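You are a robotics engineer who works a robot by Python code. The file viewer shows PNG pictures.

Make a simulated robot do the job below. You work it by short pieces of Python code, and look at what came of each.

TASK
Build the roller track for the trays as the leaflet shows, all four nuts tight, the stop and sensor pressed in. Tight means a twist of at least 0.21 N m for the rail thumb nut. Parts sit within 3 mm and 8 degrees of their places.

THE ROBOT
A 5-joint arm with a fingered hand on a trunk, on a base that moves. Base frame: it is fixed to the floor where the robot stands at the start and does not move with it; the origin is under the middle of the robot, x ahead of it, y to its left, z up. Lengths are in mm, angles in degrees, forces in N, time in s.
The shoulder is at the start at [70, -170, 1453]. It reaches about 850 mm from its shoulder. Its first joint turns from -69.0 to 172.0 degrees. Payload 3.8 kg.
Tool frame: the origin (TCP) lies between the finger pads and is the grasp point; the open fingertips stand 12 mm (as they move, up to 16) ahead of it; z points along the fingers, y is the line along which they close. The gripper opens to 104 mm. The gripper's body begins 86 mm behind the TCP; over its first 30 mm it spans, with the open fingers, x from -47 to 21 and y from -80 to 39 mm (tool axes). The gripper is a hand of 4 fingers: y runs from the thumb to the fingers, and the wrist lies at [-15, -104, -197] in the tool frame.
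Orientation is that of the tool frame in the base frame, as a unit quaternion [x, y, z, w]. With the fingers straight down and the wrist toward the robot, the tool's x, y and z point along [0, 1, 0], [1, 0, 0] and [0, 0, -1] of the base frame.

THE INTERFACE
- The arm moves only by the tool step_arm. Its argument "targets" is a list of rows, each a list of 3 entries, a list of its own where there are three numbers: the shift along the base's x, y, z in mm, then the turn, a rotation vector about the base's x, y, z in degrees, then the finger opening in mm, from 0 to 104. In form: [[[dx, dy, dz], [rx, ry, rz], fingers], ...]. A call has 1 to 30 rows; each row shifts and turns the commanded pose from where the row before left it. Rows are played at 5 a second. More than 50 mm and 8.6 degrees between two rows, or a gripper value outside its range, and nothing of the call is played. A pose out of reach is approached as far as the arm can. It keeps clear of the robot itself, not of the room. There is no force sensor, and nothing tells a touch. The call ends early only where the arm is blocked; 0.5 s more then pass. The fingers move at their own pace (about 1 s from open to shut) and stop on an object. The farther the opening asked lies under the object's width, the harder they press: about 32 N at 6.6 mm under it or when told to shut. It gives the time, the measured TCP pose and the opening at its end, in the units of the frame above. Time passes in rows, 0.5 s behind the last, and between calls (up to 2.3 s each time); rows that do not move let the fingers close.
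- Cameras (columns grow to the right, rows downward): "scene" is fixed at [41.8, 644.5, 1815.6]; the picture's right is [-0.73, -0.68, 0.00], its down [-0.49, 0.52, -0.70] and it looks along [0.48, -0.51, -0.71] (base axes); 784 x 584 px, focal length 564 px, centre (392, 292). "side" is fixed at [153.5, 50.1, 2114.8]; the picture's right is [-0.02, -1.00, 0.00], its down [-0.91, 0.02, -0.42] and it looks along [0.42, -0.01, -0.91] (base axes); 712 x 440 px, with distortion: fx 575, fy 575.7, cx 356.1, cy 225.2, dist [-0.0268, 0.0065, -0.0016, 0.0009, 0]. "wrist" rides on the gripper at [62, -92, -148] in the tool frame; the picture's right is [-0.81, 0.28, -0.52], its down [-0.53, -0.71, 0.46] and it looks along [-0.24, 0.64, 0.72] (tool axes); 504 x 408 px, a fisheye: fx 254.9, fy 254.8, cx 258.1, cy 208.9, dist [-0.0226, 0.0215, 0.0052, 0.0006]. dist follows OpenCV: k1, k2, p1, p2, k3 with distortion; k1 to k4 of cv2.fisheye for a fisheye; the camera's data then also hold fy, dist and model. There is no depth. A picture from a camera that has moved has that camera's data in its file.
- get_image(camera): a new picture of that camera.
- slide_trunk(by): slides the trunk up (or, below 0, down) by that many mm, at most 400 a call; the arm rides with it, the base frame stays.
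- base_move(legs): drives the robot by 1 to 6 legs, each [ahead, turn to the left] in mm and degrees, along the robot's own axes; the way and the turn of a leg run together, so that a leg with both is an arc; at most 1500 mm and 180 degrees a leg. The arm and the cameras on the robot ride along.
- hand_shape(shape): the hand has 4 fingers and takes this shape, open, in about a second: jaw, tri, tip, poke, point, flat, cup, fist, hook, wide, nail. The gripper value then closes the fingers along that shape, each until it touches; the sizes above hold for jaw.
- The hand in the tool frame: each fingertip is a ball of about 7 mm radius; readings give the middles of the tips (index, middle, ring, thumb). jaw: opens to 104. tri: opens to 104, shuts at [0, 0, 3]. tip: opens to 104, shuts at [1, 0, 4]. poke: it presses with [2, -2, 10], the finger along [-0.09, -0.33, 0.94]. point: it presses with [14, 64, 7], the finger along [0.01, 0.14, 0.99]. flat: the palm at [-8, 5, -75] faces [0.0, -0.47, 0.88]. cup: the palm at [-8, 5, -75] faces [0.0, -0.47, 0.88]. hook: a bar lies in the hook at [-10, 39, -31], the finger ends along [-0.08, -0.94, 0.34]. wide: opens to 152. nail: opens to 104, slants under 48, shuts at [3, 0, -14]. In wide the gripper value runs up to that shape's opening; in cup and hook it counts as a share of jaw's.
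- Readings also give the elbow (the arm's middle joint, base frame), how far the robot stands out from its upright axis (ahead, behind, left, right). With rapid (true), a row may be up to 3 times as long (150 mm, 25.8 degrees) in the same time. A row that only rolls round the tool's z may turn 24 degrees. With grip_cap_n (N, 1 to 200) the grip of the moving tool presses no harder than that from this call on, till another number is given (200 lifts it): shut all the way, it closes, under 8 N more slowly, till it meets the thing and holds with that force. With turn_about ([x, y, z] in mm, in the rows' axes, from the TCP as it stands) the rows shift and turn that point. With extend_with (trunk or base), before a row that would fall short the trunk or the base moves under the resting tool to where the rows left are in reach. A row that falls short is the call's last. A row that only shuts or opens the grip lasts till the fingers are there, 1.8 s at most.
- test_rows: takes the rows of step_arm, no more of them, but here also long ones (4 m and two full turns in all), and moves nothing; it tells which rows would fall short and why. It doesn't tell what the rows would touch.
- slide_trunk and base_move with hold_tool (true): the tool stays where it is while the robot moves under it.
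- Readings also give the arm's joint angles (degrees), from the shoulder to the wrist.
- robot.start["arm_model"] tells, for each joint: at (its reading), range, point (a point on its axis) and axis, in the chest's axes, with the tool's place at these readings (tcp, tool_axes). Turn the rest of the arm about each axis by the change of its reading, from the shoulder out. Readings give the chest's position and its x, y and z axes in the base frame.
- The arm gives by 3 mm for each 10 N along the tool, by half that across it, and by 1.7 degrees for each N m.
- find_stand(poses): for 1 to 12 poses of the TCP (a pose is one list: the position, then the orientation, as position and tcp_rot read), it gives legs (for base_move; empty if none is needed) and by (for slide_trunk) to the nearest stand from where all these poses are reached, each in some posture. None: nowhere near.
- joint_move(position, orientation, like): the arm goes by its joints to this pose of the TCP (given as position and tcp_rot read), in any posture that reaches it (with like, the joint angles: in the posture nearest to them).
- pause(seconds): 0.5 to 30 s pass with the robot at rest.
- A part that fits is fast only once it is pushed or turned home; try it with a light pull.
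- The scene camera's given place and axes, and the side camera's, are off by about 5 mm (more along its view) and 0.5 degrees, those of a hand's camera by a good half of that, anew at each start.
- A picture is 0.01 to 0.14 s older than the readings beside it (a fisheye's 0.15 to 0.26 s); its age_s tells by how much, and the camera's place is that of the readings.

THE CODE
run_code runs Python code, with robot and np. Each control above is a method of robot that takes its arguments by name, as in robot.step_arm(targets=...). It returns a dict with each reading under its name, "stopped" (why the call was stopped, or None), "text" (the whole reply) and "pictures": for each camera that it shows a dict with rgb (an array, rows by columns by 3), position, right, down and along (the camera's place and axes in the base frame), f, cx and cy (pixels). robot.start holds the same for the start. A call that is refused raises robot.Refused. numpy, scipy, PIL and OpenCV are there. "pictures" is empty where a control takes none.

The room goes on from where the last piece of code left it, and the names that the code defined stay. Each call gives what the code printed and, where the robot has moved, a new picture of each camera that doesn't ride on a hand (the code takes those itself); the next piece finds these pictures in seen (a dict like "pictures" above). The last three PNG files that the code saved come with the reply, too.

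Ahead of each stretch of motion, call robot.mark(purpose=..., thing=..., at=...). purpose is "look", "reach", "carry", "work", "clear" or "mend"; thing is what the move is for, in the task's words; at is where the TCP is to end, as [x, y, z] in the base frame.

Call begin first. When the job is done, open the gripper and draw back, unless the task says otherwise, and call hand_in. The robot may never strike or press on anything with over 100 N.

Request:
begin()

```text
The code runs in /workdir/runs/start0.
clock: 0.0
position: [307.1, -392.9, 980.3]
tcp_rot: [0.707, 0.707, 0.0, 0.0]
grip_width: 103.8
shape: jaw
fingertips: [[6.3, 57.6, 2.9], [-11.2, 59.5, 4.3], [-27.7, 58.9, 0.5], [-0.1, -58.9, 1.6]]
joint angles: [-53.0, 75.9, 0.0, 115.1, 0.0, -25.1, 75.9]
elbow: [22.2, -497.1, 1379.9]
trunk travel left (down, up): [-905.0, 35.0]
robot x, y, heading: [-0.8, -2.0, -0.2]
stands out: [382.0, 272.0, 309.0, 571.0]
chest position: [-0.1, -0.8, 1453.3]
chest axes: [[1.0, 0.0, 0.0], [0.0, 1.0, 0.0003], [0.0, -0.0003, 1.0]]
at 0 s; pictures: scene, side
```

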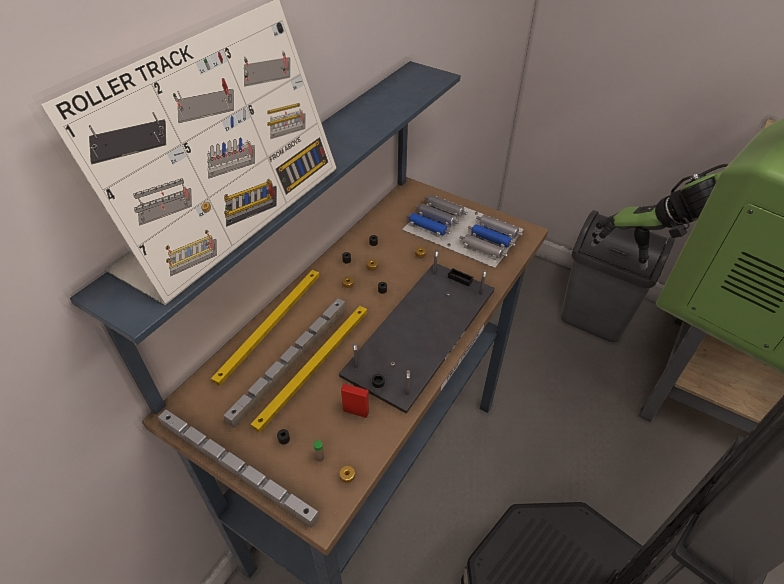

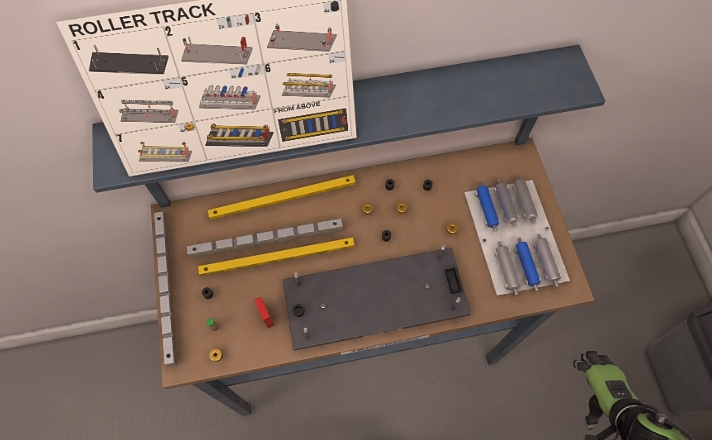

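```python
from PIL import Image
import cv2, pprint
s=robot.start
for k,v in s.items():
    if k!='pictures': print(k, v)
for c,p in s['pictures'].items():
    print(c,{k:v for k,v in p.items() if k!='rgb'}, p['rgb'].shape)
def crop(img,box,sc,name):
    x0,y0,x1,y1=box
    im=cv2.resize(img[y0:y1,x0:x1],None,fx=sc,fy=sc,interpolation=cv2.INTER_CUBIC)
    Image.fromarray(im).save(name)
P0=s['pictures']
crop(P0['scene']['rgb'],(30,0,350,310),4,'a.png')
crop(P0['side']['rgb'],(50,0,370,185),4,'b.png')
crop(P0['side']['rgb'],(140,130,600,400),3,'c.png')
```

```text
stopped None
text clock: 0.0
position: [307.1, -392.9, 980.3]
tcp_rot: [0.707, 0.707, 0.0, 0.0]
grip_width: 103.8
shape: jaw
fingertips: [[6.3, 57.6, 2.9], [-11.2, 59.5, 4.3], [-27.7, 58.9, 0.5], [-0.1, -58.9, 1.6]]
joint angles: [-53.0, 75.9, 0.0, 115.1, 0.0, -25.1, 75.9]
elbow: [22.2, -497.1, 1379.9]
trunk travel left (down, up): [-905.0, 35.0]
robot x, y, heading: [-0.8, -2.0, -0.2]
stands out: [382.0, 272.0, 309.0, 571.0]
chest position: [-0.1, -0.8, 1453.3]
chest axes: [[1.0, 0.0, 0.0], [0.0, 1.0, 0.0003], [0.0, -0.0003, 1.0]]
clock 0.0
position [307.1, -392.9, 980.3]
tcp_rot [0.707, 0.707, 0.0, 0.0]
grip_width 103.8
shape jaw
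fingertips [[6.3, 57.6, 2.9], [-11.2, 59.5, 4.3], [-27.7, 58.9, 0.5], [-0.1, -58.9, 1.6]]
joint angles [-53.0, 75.9, 0.0, 115.1, 0.0, -25.1, 75.9]
elbow [22.2, -497.1, 1379.9]
trunk travel left (down, up) [-905.0, 35.0]
robot x, y, heading [-0.8, -2.0, -0.2]
stands out [382.0, 272.0, 309.0, 571.0]
chest position [-0.1, -0.8, 1453.3]
chest axes [[1.0, 0.0, 0.0], [0.0, 1.0, 0.0003], [0.0, -0.0003, 1.0]]
arm_model {'at': [-53.01, 75.86, 0.0, 115.12, 0.0, -25.13, 75.86], 'range': [[-66.0, 170.0], [-23.0, 147.0], [0.0, 0.0], [2.0, 144.0], [0.0, 0.0], [-115.0, 115.0], [-172.0, 172.0]], 'point': [[70.0, -100.0, 0.1], [70.0, -169.2, 0.1], [50.1, -268.0, -14.8], [21.6, -498.4, -73.4], [80.8, -487.1, -147.3], [201.8, -407.8, -274.7], [234.9, -407.8, -318.6]], 'axis': [[0.0, -1.0, 0.0003], [-0.6017, 0.0002, 0.7987], [0.0, 0.0, 0.0], [0.7745, -0.2442, 0.5836], [0.0, 0.0, 0.0], [0.7745, -0.2442, 0.5836], [0.6017, -0.0003, -0.7987]], 'slides': [False, False, False, False, False, False, False], 'tcp': [306.2, -392.9, -472.0], 'tool_axes': [[0.0001, 1.0, -0.0003], [1.0, -0.0001, -0.0001], [-0.0001, -0.0003, -1.0]]}
scene {'position': array([  41.8,  644.5, 1815.6]), 'right': array([-0.7306, -0.6828,  0.    ]), 'down': array([-0.4862,  0.5202, -0.7021]), 'along': array([ 0.4794, -0.513 , -0.712 ]), 'f': 563.6, 'cx': 392.0, 'cy': 292.0, 'age_s': 0.107} (584, 784, 3)
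wrist {'position': array([ 213.9, -330.7, 1128.9]), 'right': array([ 0.275 , -0.8101,  0.5178]), 'down': array([-0.713 , -0.5331, -0.4555]), 'along': array([ 0.645 , -0.2439, -0.7242]), 'f': 254.9, 'cx': 258.1, 'cy': 208.9, 'fy': 254.8, 'dist': array([-0.0226,  0.0215,  0.0052,  0.0006]), 'model': 'fisheye', 'age_s': 0.207} (408, 504, 3)
side {'position': array([ 153.5,   50.1, 2114.8]), 'right': array([-0.0179, -0.9998,  0.    ]), 'down': array([-0.9088,  0.0163, -0.4169]), 'along': array([ 0.4169, -0.0075, -0.9089]), 'f': 575.0, 'cx': 356.1, 'cy': 225.2, 'fy': 575.7, 'dist': array([-0.0268,  0.0065, -0.0016,  0.0009,  0.    ]), 'model': 'radial', 'age_s': 0.102} (440, 712, 3)
at 0 s; pictures: a.png, b.png, c.png
```

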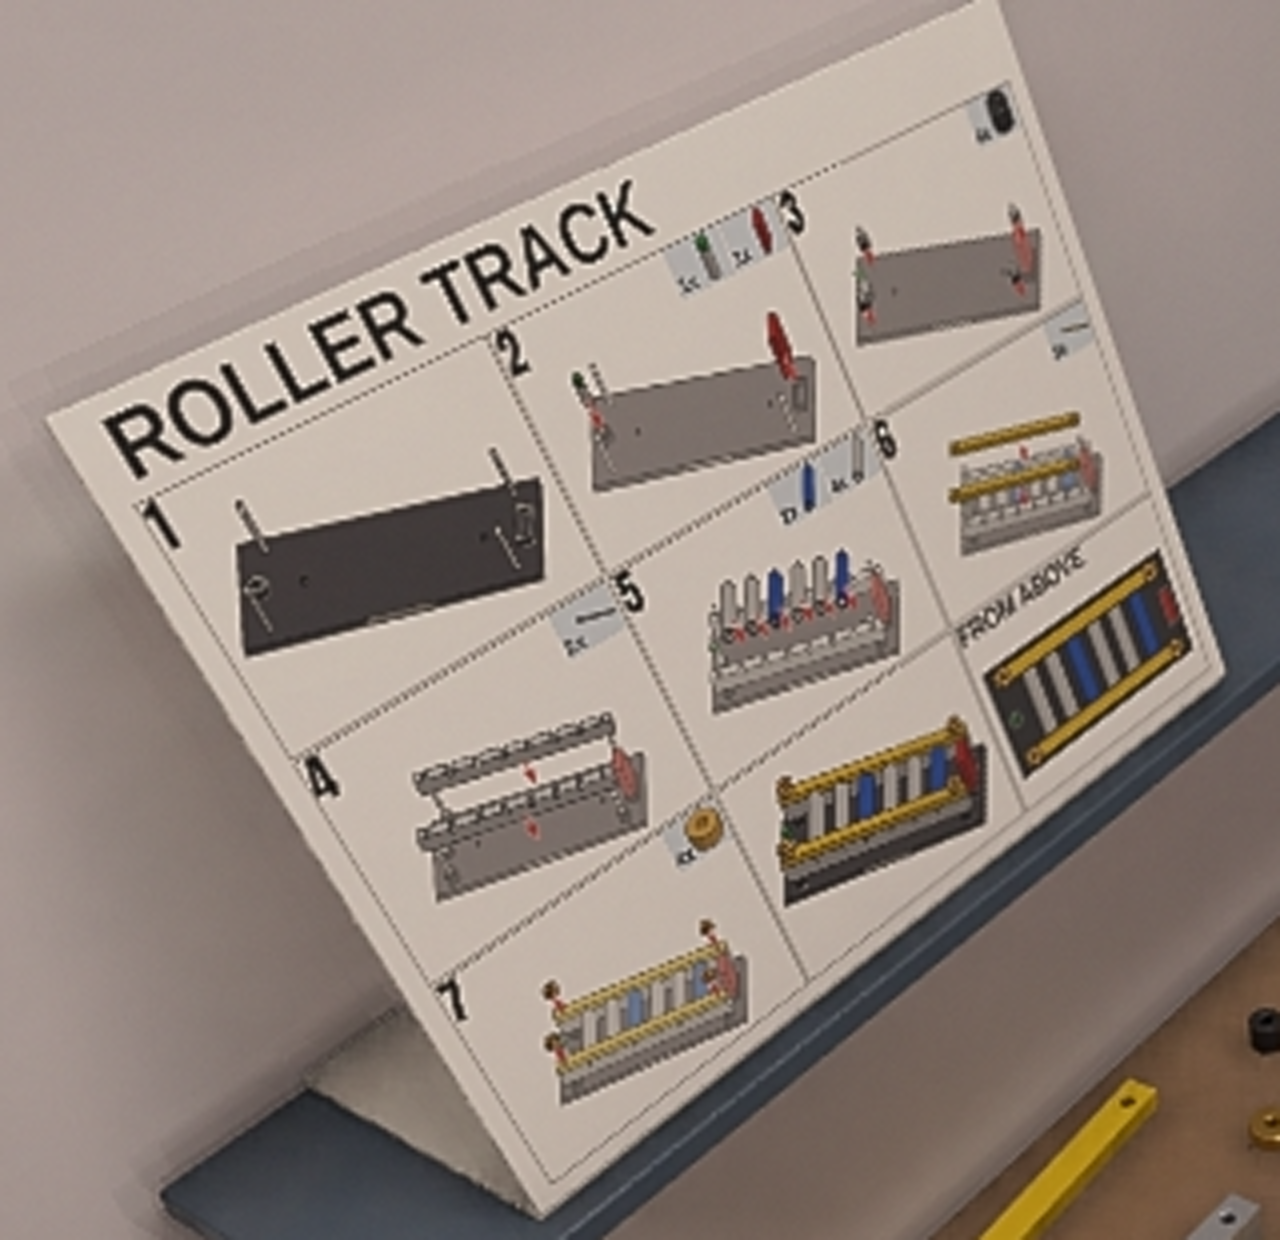

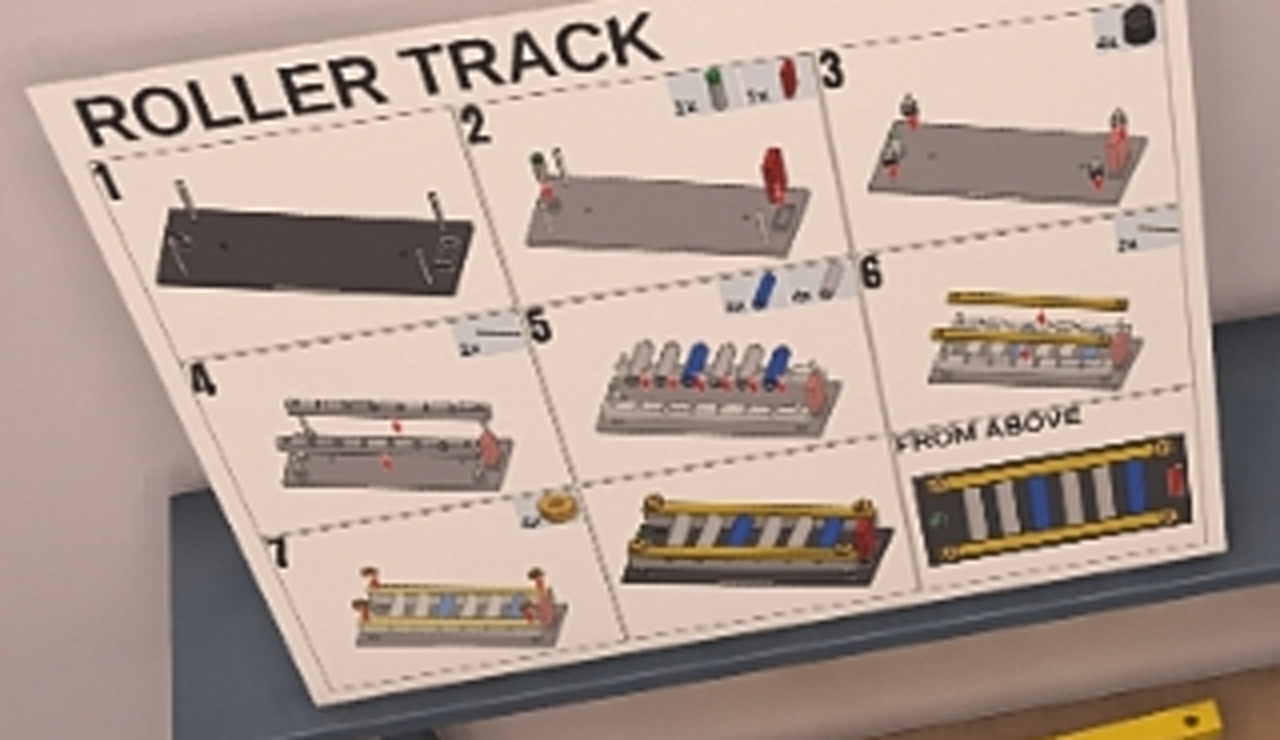

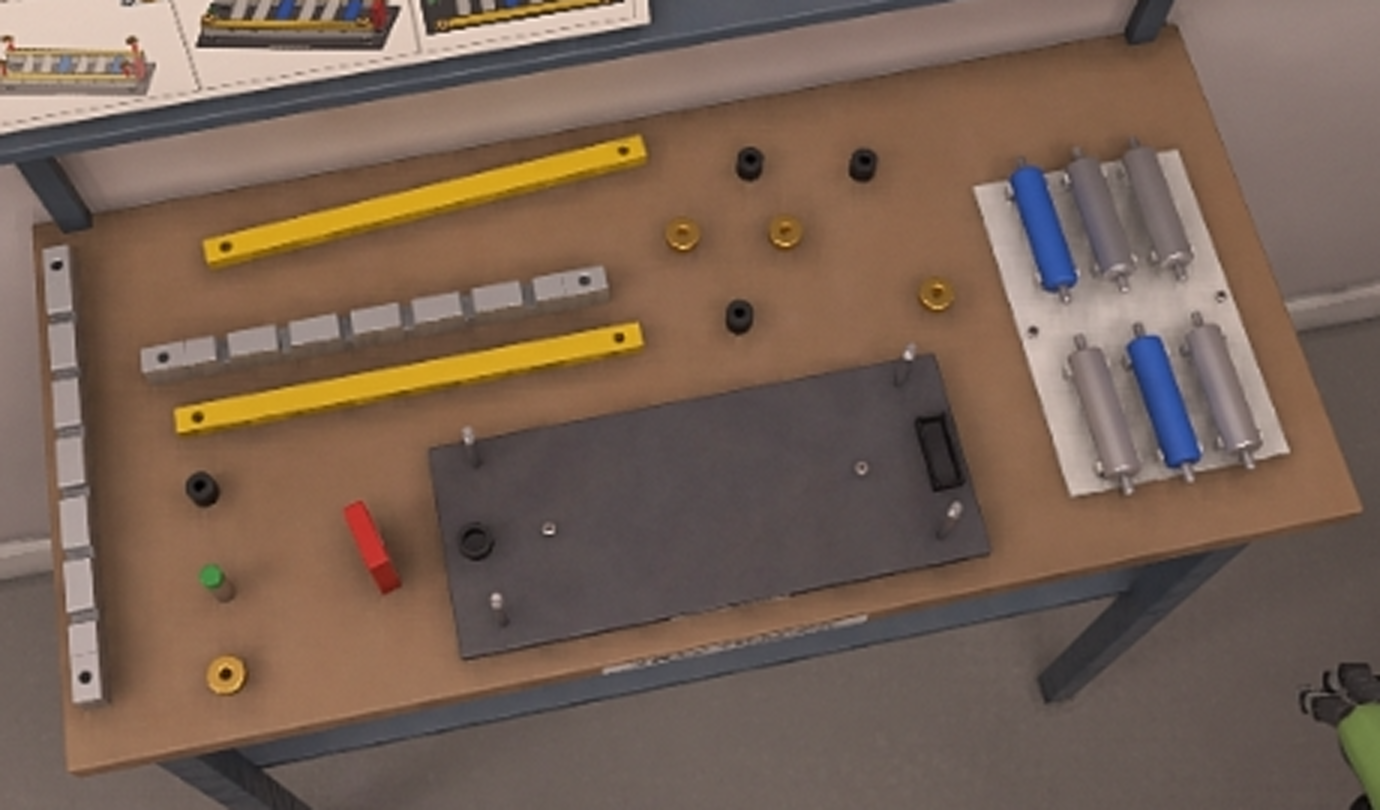

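```python
import time
def grab(cam):
    r=robot.get_image(camera=cam)
    return r['pictures'][cam], r
t=time.time()
p,r=grab('scene')
print(time.time()-t, r['clock'] if 'clock' in r else None, r.keys())
def avg(cam,n=8):
    ims=[]
    for i in range(n):
        p,r=grab(cam); ims.append(p['rgb'].astype(np.float32))
    q=dict(p); q['rgb']=np.mean(ims,0); q['std']=np.std(ims,0).mean()
    return q,r
S0,r=avg('scene',8); print(S0['std'], r.get('clock'))
D0,r=avg('side',8); print(D0['std'], r.get('clock'))
W0,r=avg('wrist',4); print(W0['std'], r.get('clock'))
def u8(a): return np.clip(a,0,255).astype(np.uint8)
crop(u8(S0['rgb']),(330,170,560,420),5,'a.png')
crop(u8(S0['rgb']),(140,250,430,560),4,'b.png')
crop(u8(W0['rgb']),(0,0,504,408),2,'c.png')
```

```text
1.3968532085418701 None dict_keys(['stopped', 'text', 'taken', 'pictures'])
0.6902968 None
0.7014438 None
2.3303487 None
at 0 s; pictures: a.png, b.png, c.png
```

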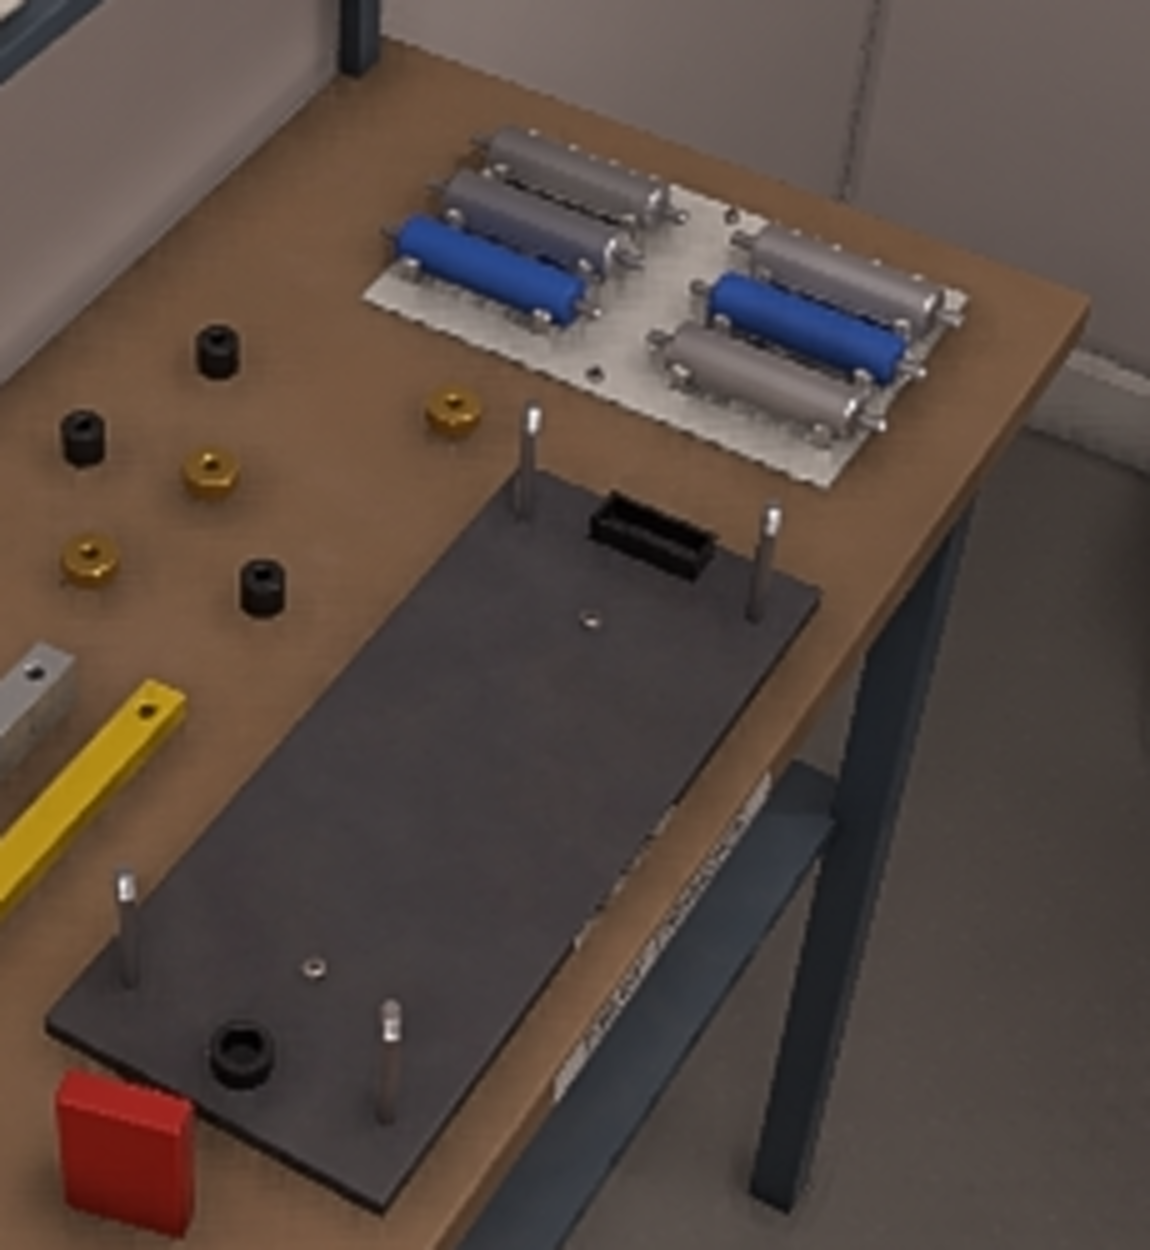

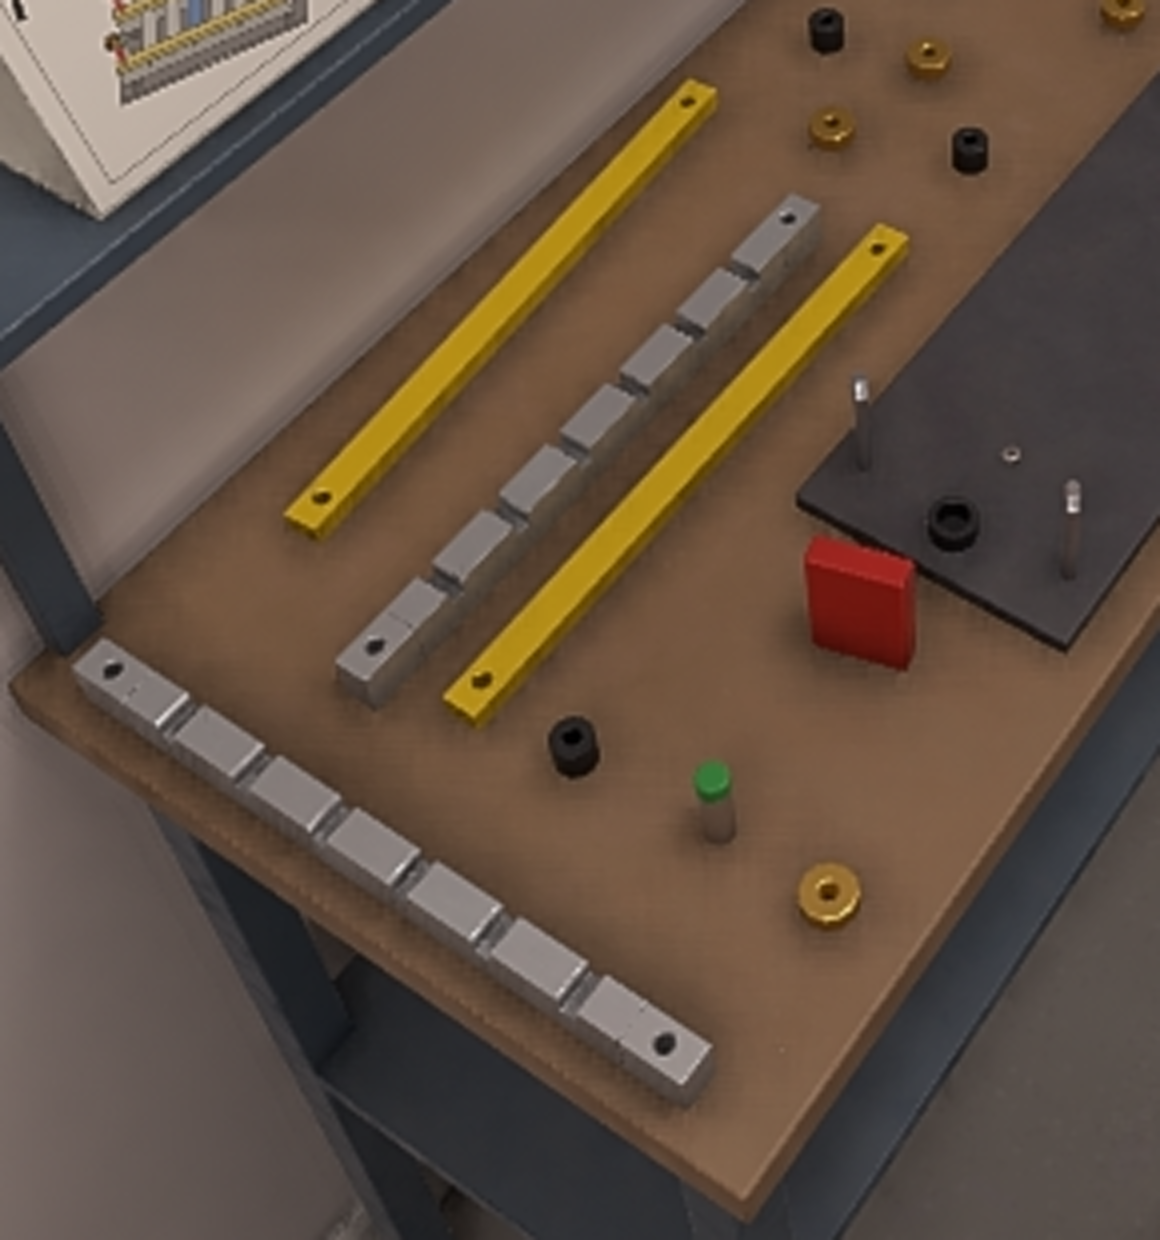

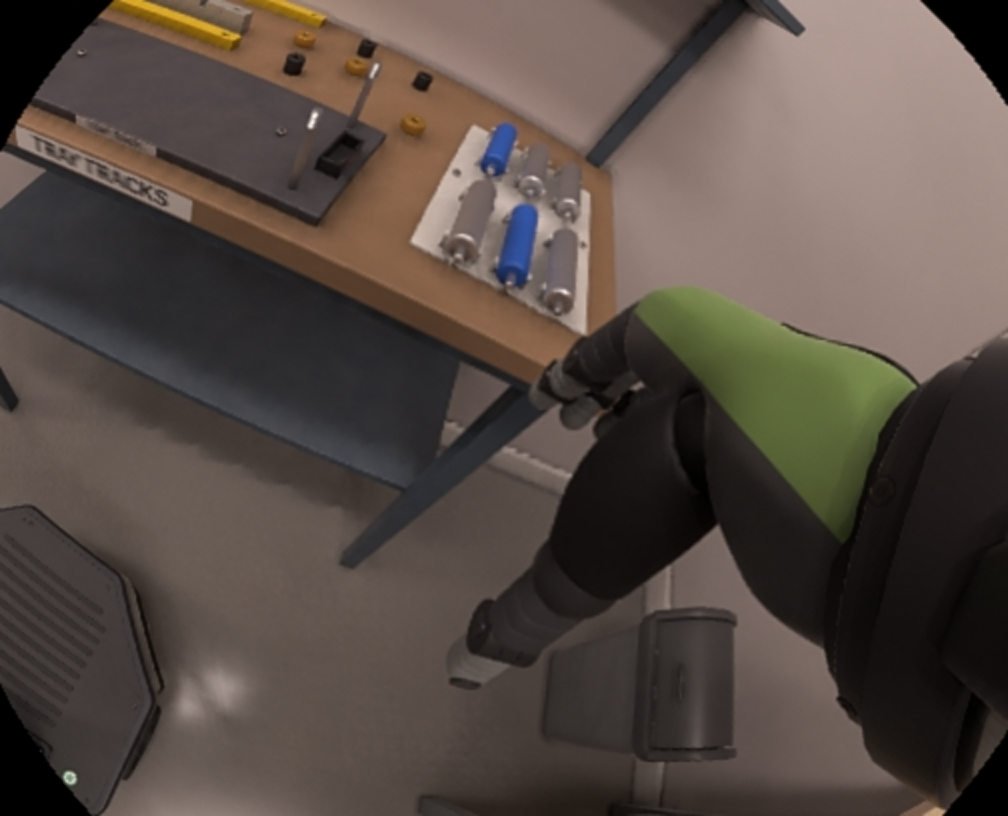

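```python
print(r['text'], r['taken'])
from scipy.spatial.transform import Rotation as Rot
from scipy.optimize import least_squares
np.set_printoptions(precision=2,suppress=True,linewidth=160)
def camR(c): 
    M=np.array([c['right'],c['down'],c['along']],float)
    U,_,Vt=np.linalg.svd(M); return U@Vt
def proj(c,P):
    P=np.atleast_2d(np.array(P,float)); X=(P-c['position'])@camR(c).T
    m=c.get('model'); f=c['f']; fy=c.get('fy',f)
    if m=='fisheye':
        rr=np.hypot(X[:,0],X[:,1]); th=np.arctan2(rr,X[:,2]); k=c['dist']
        td=th*(1+k[0]*th**2+k[1]*th**4+k[2]*th**6+k[3]*th**8)
        x=X[:,0]/np.maximum(rr,1e-9)*td; y=X[:,1]/np.maximum(rr,1e-9)*td
    else:
        x=X[:,0]/X[:,2]; y=X[:,1]/X[:,2]
        if m=='radial':
            k1,k2,p1,p2,k3=c['dist']; r2=x*x+y*y; a=1+k1*r2+k2*r2**2+k3*r2**3
            x,y=x*a+2*p1*x*y+p2*(r2+2*x*x), y*a+p1*(r2+2*y*y)+2*p2*x*y
    return np.c_[f*x+c['cx'],fy*y+c['cy']]
def ray(c,uv):
    uv=np.atleast_2d(np.array(uv,float)); m=c.get('model'); f=c['f']; fy=c.get('fy',f)
    xd=(uv[:,0]-c['cx'])/f; yd=(uv[:,1]-c['cy'])/fy
    if m=='fisheye':
        td=np.hypot(xd,yd); th=td.copy(); k=c['dist']
        for i in range(20): th=td/(1+k[0]*th**2+k[1]*th**4+k[2]*th**6+k[3]*th**8)
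        d=np.c_[np.sin(th)*xd/np.maximum(td,1e-9),np.sin(th)*yd/np.maximum(td,1e-9),np.cos(th)]
    else:
        x,y=xd.copy(),yd.copy()
        if m=='radial':
            k1,k2,p1,p2,k3=c['dist']
            for i in range(20):
                r2=x*x+y*y; a=1+k1*r2+k2*r2**2+k3*r2**3
                x,y=(xd-2*p1*x*y-p2*(r2+2*x*x))/a,(yd-p1*(r2+2*y*y)-2*p2*x*y)/a
        d=np.c_[x,y,np.ones_like(x)]; d/=np.linalg.norm(d,axis=1)[:,None]
    return d@camR(c)
def onz(c,uv,z):
    d=ray(c,uv); t=(z-c['position'][2])/d[:,2]; return (c['position']+d*t[:,None]).squeeze()
def tri(obs):
    A=np.zeros((3,3)); b=np.zeros(3)
    for c,uv in obs:
        d=ray(c,uv)[0]; M=np.eye(3)-np.outer(d,d); A+=M; b+=M@c['position']
    P=np.linalg.solve(A,b)
    return P,[ (proj(c,P)[0]-uv).round(2) for c,uv in obs]
def zoom(img,box,sc,name=None,grid=10,gain=1.0,gamma=1.0,pts=None,interp=cv2.INTER_CUBIC):
    x0,y0,x1,y1=[int(v) for v in box]
    H,W=img.shape[:2]
    a=(np.clip(img.astype(np.float32)*gain/255,0,1)**gamma*255).astype(np.float32)
    M=np.array([[sc,0,-x0*sc+(sc-1)/2],[0,sc,-y0*sc+(sc-1)/2]],float)
    im=u8(cv2.warpAffine(a,M,((x1-x0)*sc,(y1-y0)*sc),flags=interp)).copy()
    if grid:
        for x in range((x0//grid+1)*grid,x1,grid):
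            X=int((x-x0)*sc+(sc-1)/2); cv2.line(im,(X,0),(X,6),(0,255,255),1); cv2.putText(im,str(x),(X-12,18),0,0.4,(0,255,255),1)
        for y in range((y0//grid+1)*grid,y1,grid):
            Y=int((y-y0)*sc+(sc-1)/2); cv2.line(im,(0,Y),(6,Y),(0,255,255),1); cv2.putText(im,str(y),(8,Y+4),0,0.4,(0,255,255),1)
    if pts is not None:
        if not isinstance(pts,dict): pts={(0,255,0):pts}
        for col,pp in pts.items():
            for u,v in np.atleast_2d(pp):
                X=(u-x0)*sc+(sc-1)/2; Y=(v-y0)*sc+(sc-1)/2
                if abs(X)<1e4 and abs(Y)<1e4: cv2.circle(im,(int(X*16),int(Y*16)),18,col,-1,cv2.LINE_AA,4)
    if name: Image.fromarray(im).save(name)
    return im
def fs(x,y,sc,x0,y0): return ((x+0.5)/sc-0.5+x0,(y+0.5)/sc-0.5+y0)
A=lambda x,y:fs(x,y,5,330,170); B=lambda x,y:fs(x,y,4,140,250); C=lambda x,y:fs(x,y,3,140,130); Wc=lambda x,y:fs(x,y,2,0,0)
pts={'studFL_top':(A(126,876),C(467,431)),'studNL_top':(A(391,1004),C(496,597)),'studFR_top':(A(533,405),C(909,348)),'studNR_top':(A(773,506),C(956,505)),
'screwL':(A(314,967),C(548,528)),'screwR':(A(591,620),C(861,467)),'sock':(A(241,1044),C(475,538)),
'plNL':(A(382,1205),C(462,656)),'plFL':(A(47,1020),C(430,450)),'plNR':(A(820,594),C(989,551)),
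'sp1':(B(573,735),C(202,483)),'sp2':(A(262,572),C(739,310)),'sp3':(A(83,422),C(750,158)),'sp4':(A(217,336),C(863,159)),
'n1':(B(828,890),C(225,673)),'n2':(A(89,551),C(682,232)),'n3':(A(211,464),C(785,229)),'n4':(A(453,403),C(937,291)),
'sensor':(B(712,776),C(211,575)),
'y1L':(B(481,680),C(197,416)),'y1R':(B(877,248),C(619,337)),'y2L':(B(321,497),C(225,246)),'y2R':(B(687,101),C(623,150)),
'g1L':(B(375,646),C(163,357)),'g1R':(B(787,217),C(584,280)),'g2F':(B(113,669),C(57,265)),'g2N':(B(665,1043),C(85,677)),
'trayS1':(A(595,373),C(1033,330)),'trayS2':(A(731,215),C(1220,296)),'benchNL':(B(745,1195),C(70,770)),'benchNR':(A(1088,297),C(1360,510)),
}
G={}
for k,(a,b) in pts.items():
    P,e=tri([(S0,np.array(a)),(D0,np.array(b))]); G[k]=P; print(k,P,e)
```

```text
taken 
studFL_top [580.33 174.39 943.78] [array([0.73, 0.41]), array([-0.28, -0.72])]
studNL_top [458.37 151.24 947.71] [array([1.27, 0.69]), array([-0.42, -1.27])]
studFR_top [ 637.76 -147.44  950.88] [array([1.19, 0.64]), array([-0.52, -1.34])]
studNR_top [ 518.42 -171.98  946.91] [array([0.97, 0.48]), array([-0.39, -1.08])]
screwL [527.87 119.57 878.33] [array([1.18, 0.64]), array([-0.42, -1.19])]
screwR [ 571.29 -115.98  878.31] [array([1.1 , 0.58]), array([-0.44, -1.21])]
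sock [518.45 172.73 887.07] [array([1.18, 0.65]), array([-0.41, -1.16])]
plNL [434.66 181.55 869.73] [array([0.9 , 0.49]), array([-0.27, -0.88])]
plFL [593.18 210.4  871.02] [array([1.26, 0.7 ]), array([-0.47, -1.21])]
plNR [ 505.82 -207.11  873.57] [array([1.13, 0.56]), array([-0.45, -1.27])]
sp1 [566.13 379.91 878.47] [array([0.92, 0.51]), array([-0.32, -0.81])]
sp2 [698.87 -28.4  886.53] [array([1.21, 0.68]), array([-0.51, -1.29])]
sp3 [832.78 -41.94 889.71] [array([1.54, 0.89]), array([-0.71, -1.65])]
sp4 [ 829.62 -133.25  890.88] [array([1.5 , 0.87]), array([-0.7 , -1.68])]
n1 [423.61 351.35 876.3 ] [array([1.06, 0.6 ]), array([-0.3 , -0.96])]
n2 [770.29  14.55 882.68] [array([1.54, 0.88]), array([-0.68, -1.61])]
n3 [770.65 -67.88 883.55] [array([1.35, 0.77]), array([-0.6 , -1.47])]
n4 [ 715.41 -184.98  881.23] [array([1.39, 0.76]), array([-0.62, -1.56])]
sensor [487.1  359.3  909.21] [array([1.14, 0.63]), array([-0.37, -1.02])]
y1L [622.04 389.9  875.37] [array([1.4 , 0.76]), array([-0.52, -1.21])]
y1R [681.19  65.47 878.53] [array([1.28, 0.72]), array([-0.53, -1.32])]
y2L [765.6  380.04 878.21] [array([1.47, 0.79]), array([-0.62, -1.26])]
y2R [846.54  60.9  881.35] [array([1.54, 0.9 ]), array([-0.7 , -1.59])]
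g1L [665.39 416.72 889.38] [array([1.34, 0.72]), array([-0.53, -1.13])]
g1R [724.3   92.4  893.21] [array([1.51, 0.85]), array([-0.64, -1.53])]
g2F [745.27 508.79 889.48] [array([1.44, 0.73]), array([-0.6 , -1.13])]
g2N [419.54 448.64 887.39] [array([1.05, 0.6 ]), array([-0.29, -0.9 ])]
trayS1 [ 683.6  -259.    873.56] [array([1.24, 0.66]), array([-0.56, -1.43])]
trayS2 [ 709.82 -409.45  876.14] [array([1.51, 0.77]), array([-0.73, -1.81])]
benchNL [359.53 461.62 857.01] [array([1.02, 0.6 ]), array([-0.25, -0.88])]
benchNR [ 534.68 -491.33  868.  ] [array([1.55, 0.68]), array([-0.75, -1.85])]
at 0 s; pictures: none, as the robot has not moved
```

```python
am=s['arm_model']
AT=np.array(am['at']); PT=np.array(am['point']); AX=np.array(am['axis']); RG=np.array(am['range'])
TCP0=np.array(am['tcp']); R0=np.array(am['tool_axes']).T
U,_,Vt=np.linalg.svd(R0); R0=U@Vt
ACT=[0,1,3,5,6]
def rod(a,t):
    K=np.array([[0,-a[2],a[1]],[a[2],0,-a[0]],[-a[1],a[0],0]]); return np.eye(3)+np.sin(t)*K+(1-np.cos(t))*K@K
AXn={i:AX[i]/np.linalg.norm(AX[i]) for i in ACT}
def fk(q5,full=False):
    R=np.eye(3); t=np.zeros(3); P=[]; Ax=[]
    for i,q in zip(ACT,q5):
        P.append(R@PT[i]+t); Ax.append(R@AXn[i])
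        Ri=rod(AXn[i],np.radians(q-AT[i])); t=t+R@(PT[i]-Ri@PT[i]); R=R@Ri
    p=R@TCP0+t
    if full: return p,R@R0,np.array(P),np.array(Ax)
    return p,R@R0
def Rz(a): return rod(np.array([0,0,1.]),np.radians(a))
RD=np.array([[0,1,0],[1,0,0],[0,0,-1.]]).T
def Rdown(yaw): return Rz(yaw)@RD
def ik6(p,R,q0,h0,it=60):
    # p,R in the robot's floor frame; unknown q5 and chest height h
    q=np.array(q0,float); h=h0
    for k in range(it):
        pp,RR,P,Ax=fk(q,True)
        e=np.r_[p-pp-[0,0,h],300*Rot.from_matrix(R@RR.T).as_rotvec()]
        if np.linalg.norm(e)<0.02: return q,h,True
        J=np.zeros((6,6))
        for i in range(5): J[:3,i]=np.cross(Ax[i],pp-P[i])/300; J[3:,i]=Ax[i]
        J[2,5]=1
        d=J.T@np.linalg.solve(J@J.T+1e-5*np.eye(6),e)
        m=np.abs(d).max()
        if m>80: d*=80/m
        q+=np.degrees(d[:5]/300); h+=d[5]
    return q,h,False
def inrange(q,m=0): return all(RG[i][0]+m<=v<=RG[i][1]-m for i,v in zip(ACT,q))
q0=AT[ACT]
print(fk(q0))
for x in [350,450,550,650,750]:
  for y in [-400,-200,0,200]:
    out=[]
    for yaw in [-60,-30,0,30,60,90]:
        best=None
        for qi in [q0,[0,40,80,0,40],[30,20,60,0,0],[-30,90,60,0,90]]:
            q,h,ok=ik6(np.array([x,y,900.]),Rdown(yaw),qi,1400)
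            q=(q+180)%360-180
            if ok and inrange(q) and 548<h<1488: best=(q,h); break
        out.append('%5d'%best[1] if best else '    -')
    print(x,y,' '.join(out))
```

```text
(array([ 306.2, -392.9, -472. ]), array([[ 0.,  1., -0.],
       [ 1., -0., -0.],
       [-0., -0., -1.]]))
350 -400  1370  1316  1338  1339  1320  1305
350 -200     -     -     -     -  1205  1174
350 0     -     -     -     -     -     -
350 200     -     -     -     -     -     -
450 -400  1315     -  1272  1255  1217  1174
450 -200     -     -     -  1097     -     -
450 0     -     -     -     -     -     -
450 200     -     -     -     -     -     -
550 -400     -     -  1207  1117     -     -
550 -200     -     -     -     -     -     -
550 0     -     -     -  1303     -     -
550 200     -     -     -     -     -     -
650 -400     -  1446  1105     -     -     -
650 -200     -     -     -     -     -     -
650 0     -     -   723     -     -     -
650 200     -     -     -     -     -     -
750 -400     -     -     -     -     -     -
750 -200     -     -     -     -     -     -
750 0     -     -     -     -     -     -
750 200     -     -     -     -     -     -
at 0 s; pictures: none, as the robot has not moved
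```

```python
for rows in ([[[100,0,0],[0,0,0],104]],[[[0,200,0],[0,0,0],104]],[[[0,0,0],[0,0,30],104]],[[[0,0,0],[0,0,-30],104]],[[[0,0,0],[0,0,90],104]],[[[200,400,20],[0,0,10],104]],[[[0,0,100],[0,0,0],104]]):
    r=robot.test_rows(targets=rows); print(rows,r['text'])
print(r)
def quat(R): return Rot.from_matrix(R).as_quat().tolist()
r=robot.find_stand(poses=[[487,359,900]+quat(Rdown(10)),[518,172,900]+quat(Rdown(10))]); print(r)
```

```text
[[[100, 0, 0], [0, 0, 0], 104]] would fall short: row 1 (row 1: the arm can't take that pose from this posture; short by 98.0 mm and 0.0 degrees; no clear posture reaches the last pose from here; it does with the base 100.0 mm ahead and 0.0 to the left; with extend_with the robot looks for a place from which the rows are in reach)
fingertips at the last pose, as now bent (base frame): [[464.0, -387.0, 978.0], [465.0, -404.0, 977.0], [465.0, -421.0, 981.0], [347.0, -393.0, 979.0]]
[[[0, 200, 0], [0, 0, 0], 104]] would fall short: row 1 (row 1: the arm can't take that pose from this posture; short by 196.0 mm and 0.0 degrees; no clear posture reaches the last pose from here; it does with the base 100.0 mm ahead and 0.0 to the left; it does with the tool turned by [0.0, -15.0, 0.0] degrees about the base axes; with extend_with the robot looks for a place from which the rows are in reach)
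fingertips at the last pose, as now bent (base frame): [[364.0, -187.0, 978.0], [365.0, -204.0, 977.0], [365.0, -221.0, 981.0], [247.0, -193.0, 979.0]]
[[[0, 0, 0], [0, 0, 30], 104]] would fall short: row 1 (row 1: the arm can't take that pose from this posture; short by 1.0 mm and 8.0 degrees; no clear posture reaches the last pose from here; with extend_with the robot looks for a place from which the rows are in reach)
fingertips at the last pose, as now bent (base frame): [[353.0, -359.0, 978.0], [363.0, -373.0, 977.0], [371.0, -388.0, 981.0], [255.0, -423.0, 979.0]]
[[[0, 0, 0], [0, 0, -30], 104]] would fall short: row 1 (row 1: the arm can't take that pose from this posture; short by 2.0 mm and 23.0 degrees; no clear posture reaches the last pose from here; with extend_with the robot looks for a place from which the rows are in reach)
fingertips at the last pose, as now bent (base frame): [[359.0, -417.0, 978.0], [352.0, -432.0, 977.0], [343.0, -447.0, 981.0], [255.0, -364.0, 979.0]]
[[[0, 0, 0], [0, 0, 90], 104]] would fall short: row 1 (row 1: the arm can't take that pose from this posture; short by 2.0 mm and 65.0 degrees; no clear posture reaches the last pose from here; with extend_with the robot looks for a place from which the rows are in reach)
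fingertips at the last pose, as now bent (base frame): [[300.0, -335.0, 978.0], [317.0, -334.0, 977.0], [334.0, -334.0, 981.0], [306.0, -452.0, 979.0]]
[[[200, 400, 20], [0, 0, 10], 104]] would fall short: row 1 (row 1: the arm can't take that pose from this posture; short by 445.0 mm and 10.0 degrees; no clear posture reaches the last pose from here; with extend_with the robot looks for a place from which the rows are in reach)
fingertips at the last pose, as now bent (base frame): [[562.0, 23.0, 998.0], [566.0, 6.0, 997.0], [569.0, -10.0, 1001.0], [448.0, -3.0, 999.0]]
[[[0, 0, 100], [0, 0, 0], 104]] would fall short: row 1 (row 1: the arm can't take that pose from this posture; short by 100.0 mm and 0.0 degrees; no clear posture reaches the last pose from here; with extend_with the robot looks for a place from which the rows are in reach)
fingertips at the last pose, as now bent (base frame): [[364.0, -387.0, 1078.0], [365.0, -404.0, 1077.0], [365.0, -421.0, 1081.0], [247.0, -393.0, 1079.0]]
{'stopped': None, 'text': "would fall short: row 1 (row 1: the arm can't take that pose from this posture; short by 100.0 mm and 0.0 degrees; no clear posture reaches the last pose from here; with extend_with the robot looks for a place from which the rows are in reach)\nfingertips at the last pose, as now bent (base frame): [[364.0, -387.0, 1078.0], [365.0, -404.0, 1077.0], [365.0, -421.0, 1081.0], [247.0, -393.0, 1079.0]]", 'would fall short': "row 1 (row 1: the arm can't take that pose from this posture; short by 100.0 mm and 0.0 degrees; no clear posture reaches the last pose from here; with extend_with the robot looks for a place from which the rows are in reach)", 'fingertips at the last pose, as now bent (base frame)': [[364.0, -387.0, 1078.0], [365.0, -404.0, 1077.0], [365.0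, -421.0, 1081.0], [247.0, -393.0, 1079.0]], 'pictures': {}}
{'stopped': None, 'text': 'legs: None\nby: None', 'legs': None, 'by': None, 'pictures': {}}
at 0 s; pictures: scene, side
```

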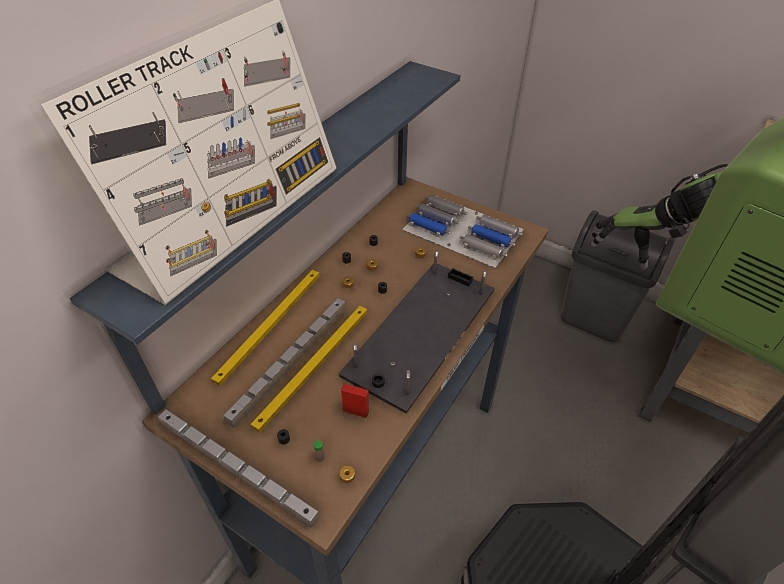

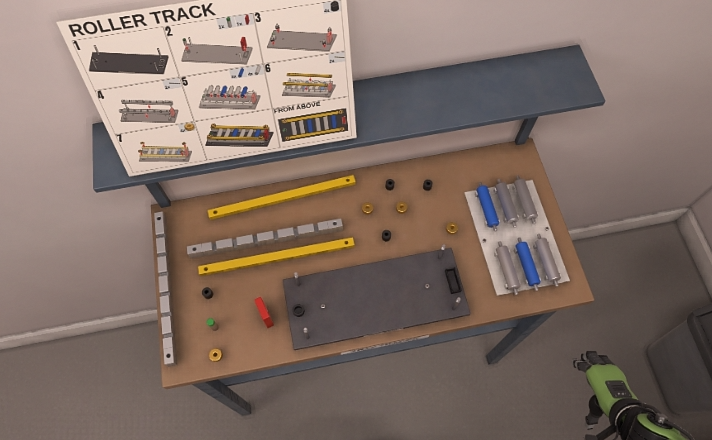

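```python
for q in ([0,0,0,0,0],[0,0,90,0,0],[30,0,60,-53,0]):
    p,R,P,Ax=fk(q,True); print(q,p); print(R); print(P); print(Ax)
def T(rows,**k):
    r=robot.test_rows(targets=rows,**k); return r['text'].split('\n')[0][:230]
for dz in [2,5,10,20,30,40,-5,-10,-20,-30,-40,-60,-80]:
    print(dz,T([[[0,0,dz],[0,0,0],104]]))
```

```text
[0, 0, 0, 0, 0] [  34.75 -154.42 -843.18]
[[ 0.   0.8 -0.6]
 [ 1.  -0.  -0. ]
 [-0.  -0.6 -0.8]]
[[  70.   -100.      0.1 ]
 [  70.02 -169.2     0.11]
 [  99.68 -169.29 -339.36]
 [  70.05 -169.31 -622.77]
 [  70.08 -169.34 -677.75]]
[[ 0. -1.  0.]
 [-1. -0. -0.]
 [-0. -1.  0.]
 [-0. -1.  0.]
 [ 0. -0. -1.]]
[0, 0, 90, 0, 0] [ 603.5  -154.33 -404.29]
[[-0.   0.6  0.8]
 [ 1.   0.  -0. ]
 [-0.   0.8 -0.6]]
[[  70.   -100.      0.1 ]
 [  70.02 -169.2     0.11]
 [  99.68 -169.29 -339.36]
 [ 383.1  -169.26 -368.98]
 [ 438.08 -169.28 -368.96]]
[[ 0. -1.  0.]
 [-1. -0. -0.]
 [-0. -1.  0.]
 [-0. -1.  0.]
 [ 1.  0.  0.]]
[30, 0, 60, -53, 0] [ 653.31 -154.33 -505.94]
[[-0.  1.  0.]
 [ 1.  0. -0.]
 [-0.  0. -1.]]
[[  70.   -100.      0.1 ]
 [  70.02 -169.2     0.12]
 [ 265.44 -169.27 -279.04]
 [ 548.86 -169.23 -308.66]
 [ 581.97 -169.26 -352.56]]
[[ 0.   -1.    0.  ]
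 [-0.87 -0.   -0.5 ]
 [ 0.   -1.    0.  ]
 [ 0.   -1.    0.  ]
 [ 0.6  -0.   -0.8 ]]
2 every row is in reach
5 would fall short: row 1 (row 1: the arm can't take that pose from this posture; short by 4.0 mm and 0.0 degrees; no clear posture reaches the last pose from here; it does with the tool turned by [11.0, 11.0, 0.0] degrees about the
10 would fall short: row 1 (row 1: the arm can't take that pose from this posture; short by 10.0 mm and 0.0 degrees; no clear posture reaches the last pose from here; it does with the tool turned by [-15.0, 0.0, 0.0] degrees about th
20 would fall short: row 1 (row 1: the arm can't take that pose from this posture; short by 20.0 mm and 0.0 degrees; no clear posture reaches the last pose from here; it does with the tool turned by [-15.0, 0.0, 0.0] degrees about th
30 would fall short: row 1 (row 1: the arm can't take that pose from this posture; short by 30.0 mm and 0.0 degrees; no clear posture reaches the last pose from here; with extend_with the robot looks for a place from which the rows a
40 would fall short: row 1 (row 1: the arm can't take that pose from this posture; short by 40.0 mm and 0.0 degrees; no clear posture reaches the last pose from here; with extend_with the robot looks for a place from which the rows a
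-5 would fall short: row 1 (row 1: the arm can't take that pose from this posture; short by 4.0 mm and 0.0 degrees; no clear posture reaches the last pose from here; with extend_with the robot looks for a place from which the rows ar
-10 would fall short: row 1 (row 1: the arm can't take that pose from this posture; short by 8.0 mm and 0.0 degrees; no clear posture reaches the last pose from here; with extend_with the robot looks for a place from which the rows ar
-20 would fall short: row 1 (row 1: the arm can't take that pose from this posture; short by 18.0 mm and 0.0 degrees; no clear posture reaches the last pose from here; with extend_with the robot looks for a place from which the rows a
-30 would fall short: row 1 (row 1: the arm can't take that pose from this posture; short by 28.0 mm and 0.0 degrees; no clear posture reaches the last pose from here; with extend_with the robot looks for a place from which the rows a
-40 would fall short: row 1 (row 1: the arm can't take that pose from this posture; short by 38.0 mm and 0.0 degrees; no clear posture reaches the last pose from here; with extend_with the robot looks for a place from which the rows a
-60 would fall short: row 1 (row 1: the arm can't take that pose from this posture; short by 58.0 mm and 0.0 degrees; no clear posture reaches the last pose from here; with extend_with the robot looks for a place from which the rows a
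-80 would fall short: row 1 (row 1: the arm can't take that pose from this posture; short by 78.0 mm and 0.0 degrees; no clear posture reaches the last pose from here; with extend_with the robot looks for a place from which the rows a
at 0 s; pictures: scene, side
```

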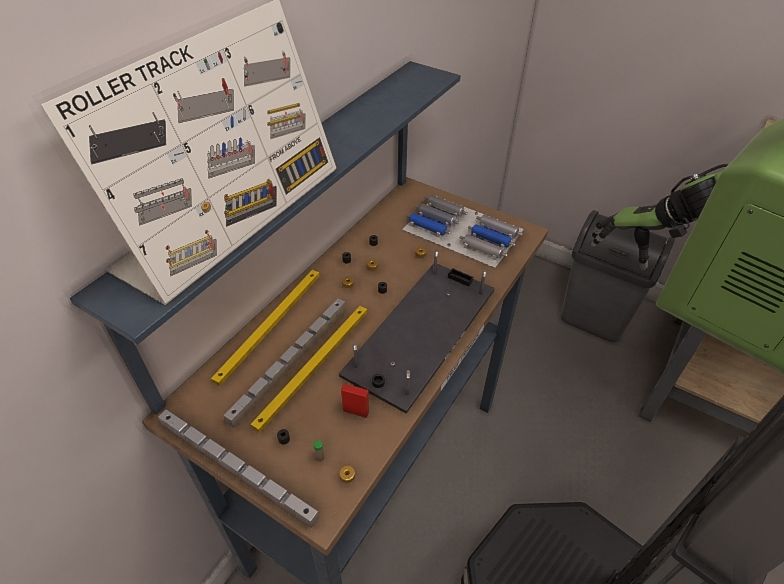

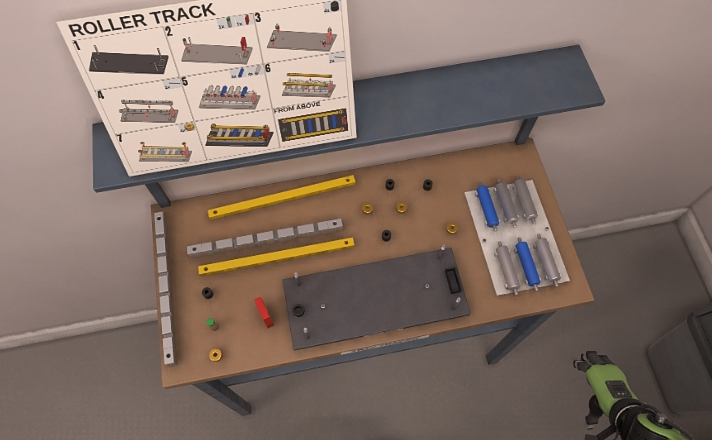

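```python
zoom(S0['rgb'],(380,280,784,584),3,'a.png',grid=20,gamma=0.7)
zoom(W0['rgb'],(0,0,330,408),3,'b.png',grid=20,gamma=0.7)
zoom(S0['rgb'],(60,260,400,584),3,'c.png',grid=20,gamma=0.7)
```

```text
at 0 s; pictures: a.png, b.png, c.png
```

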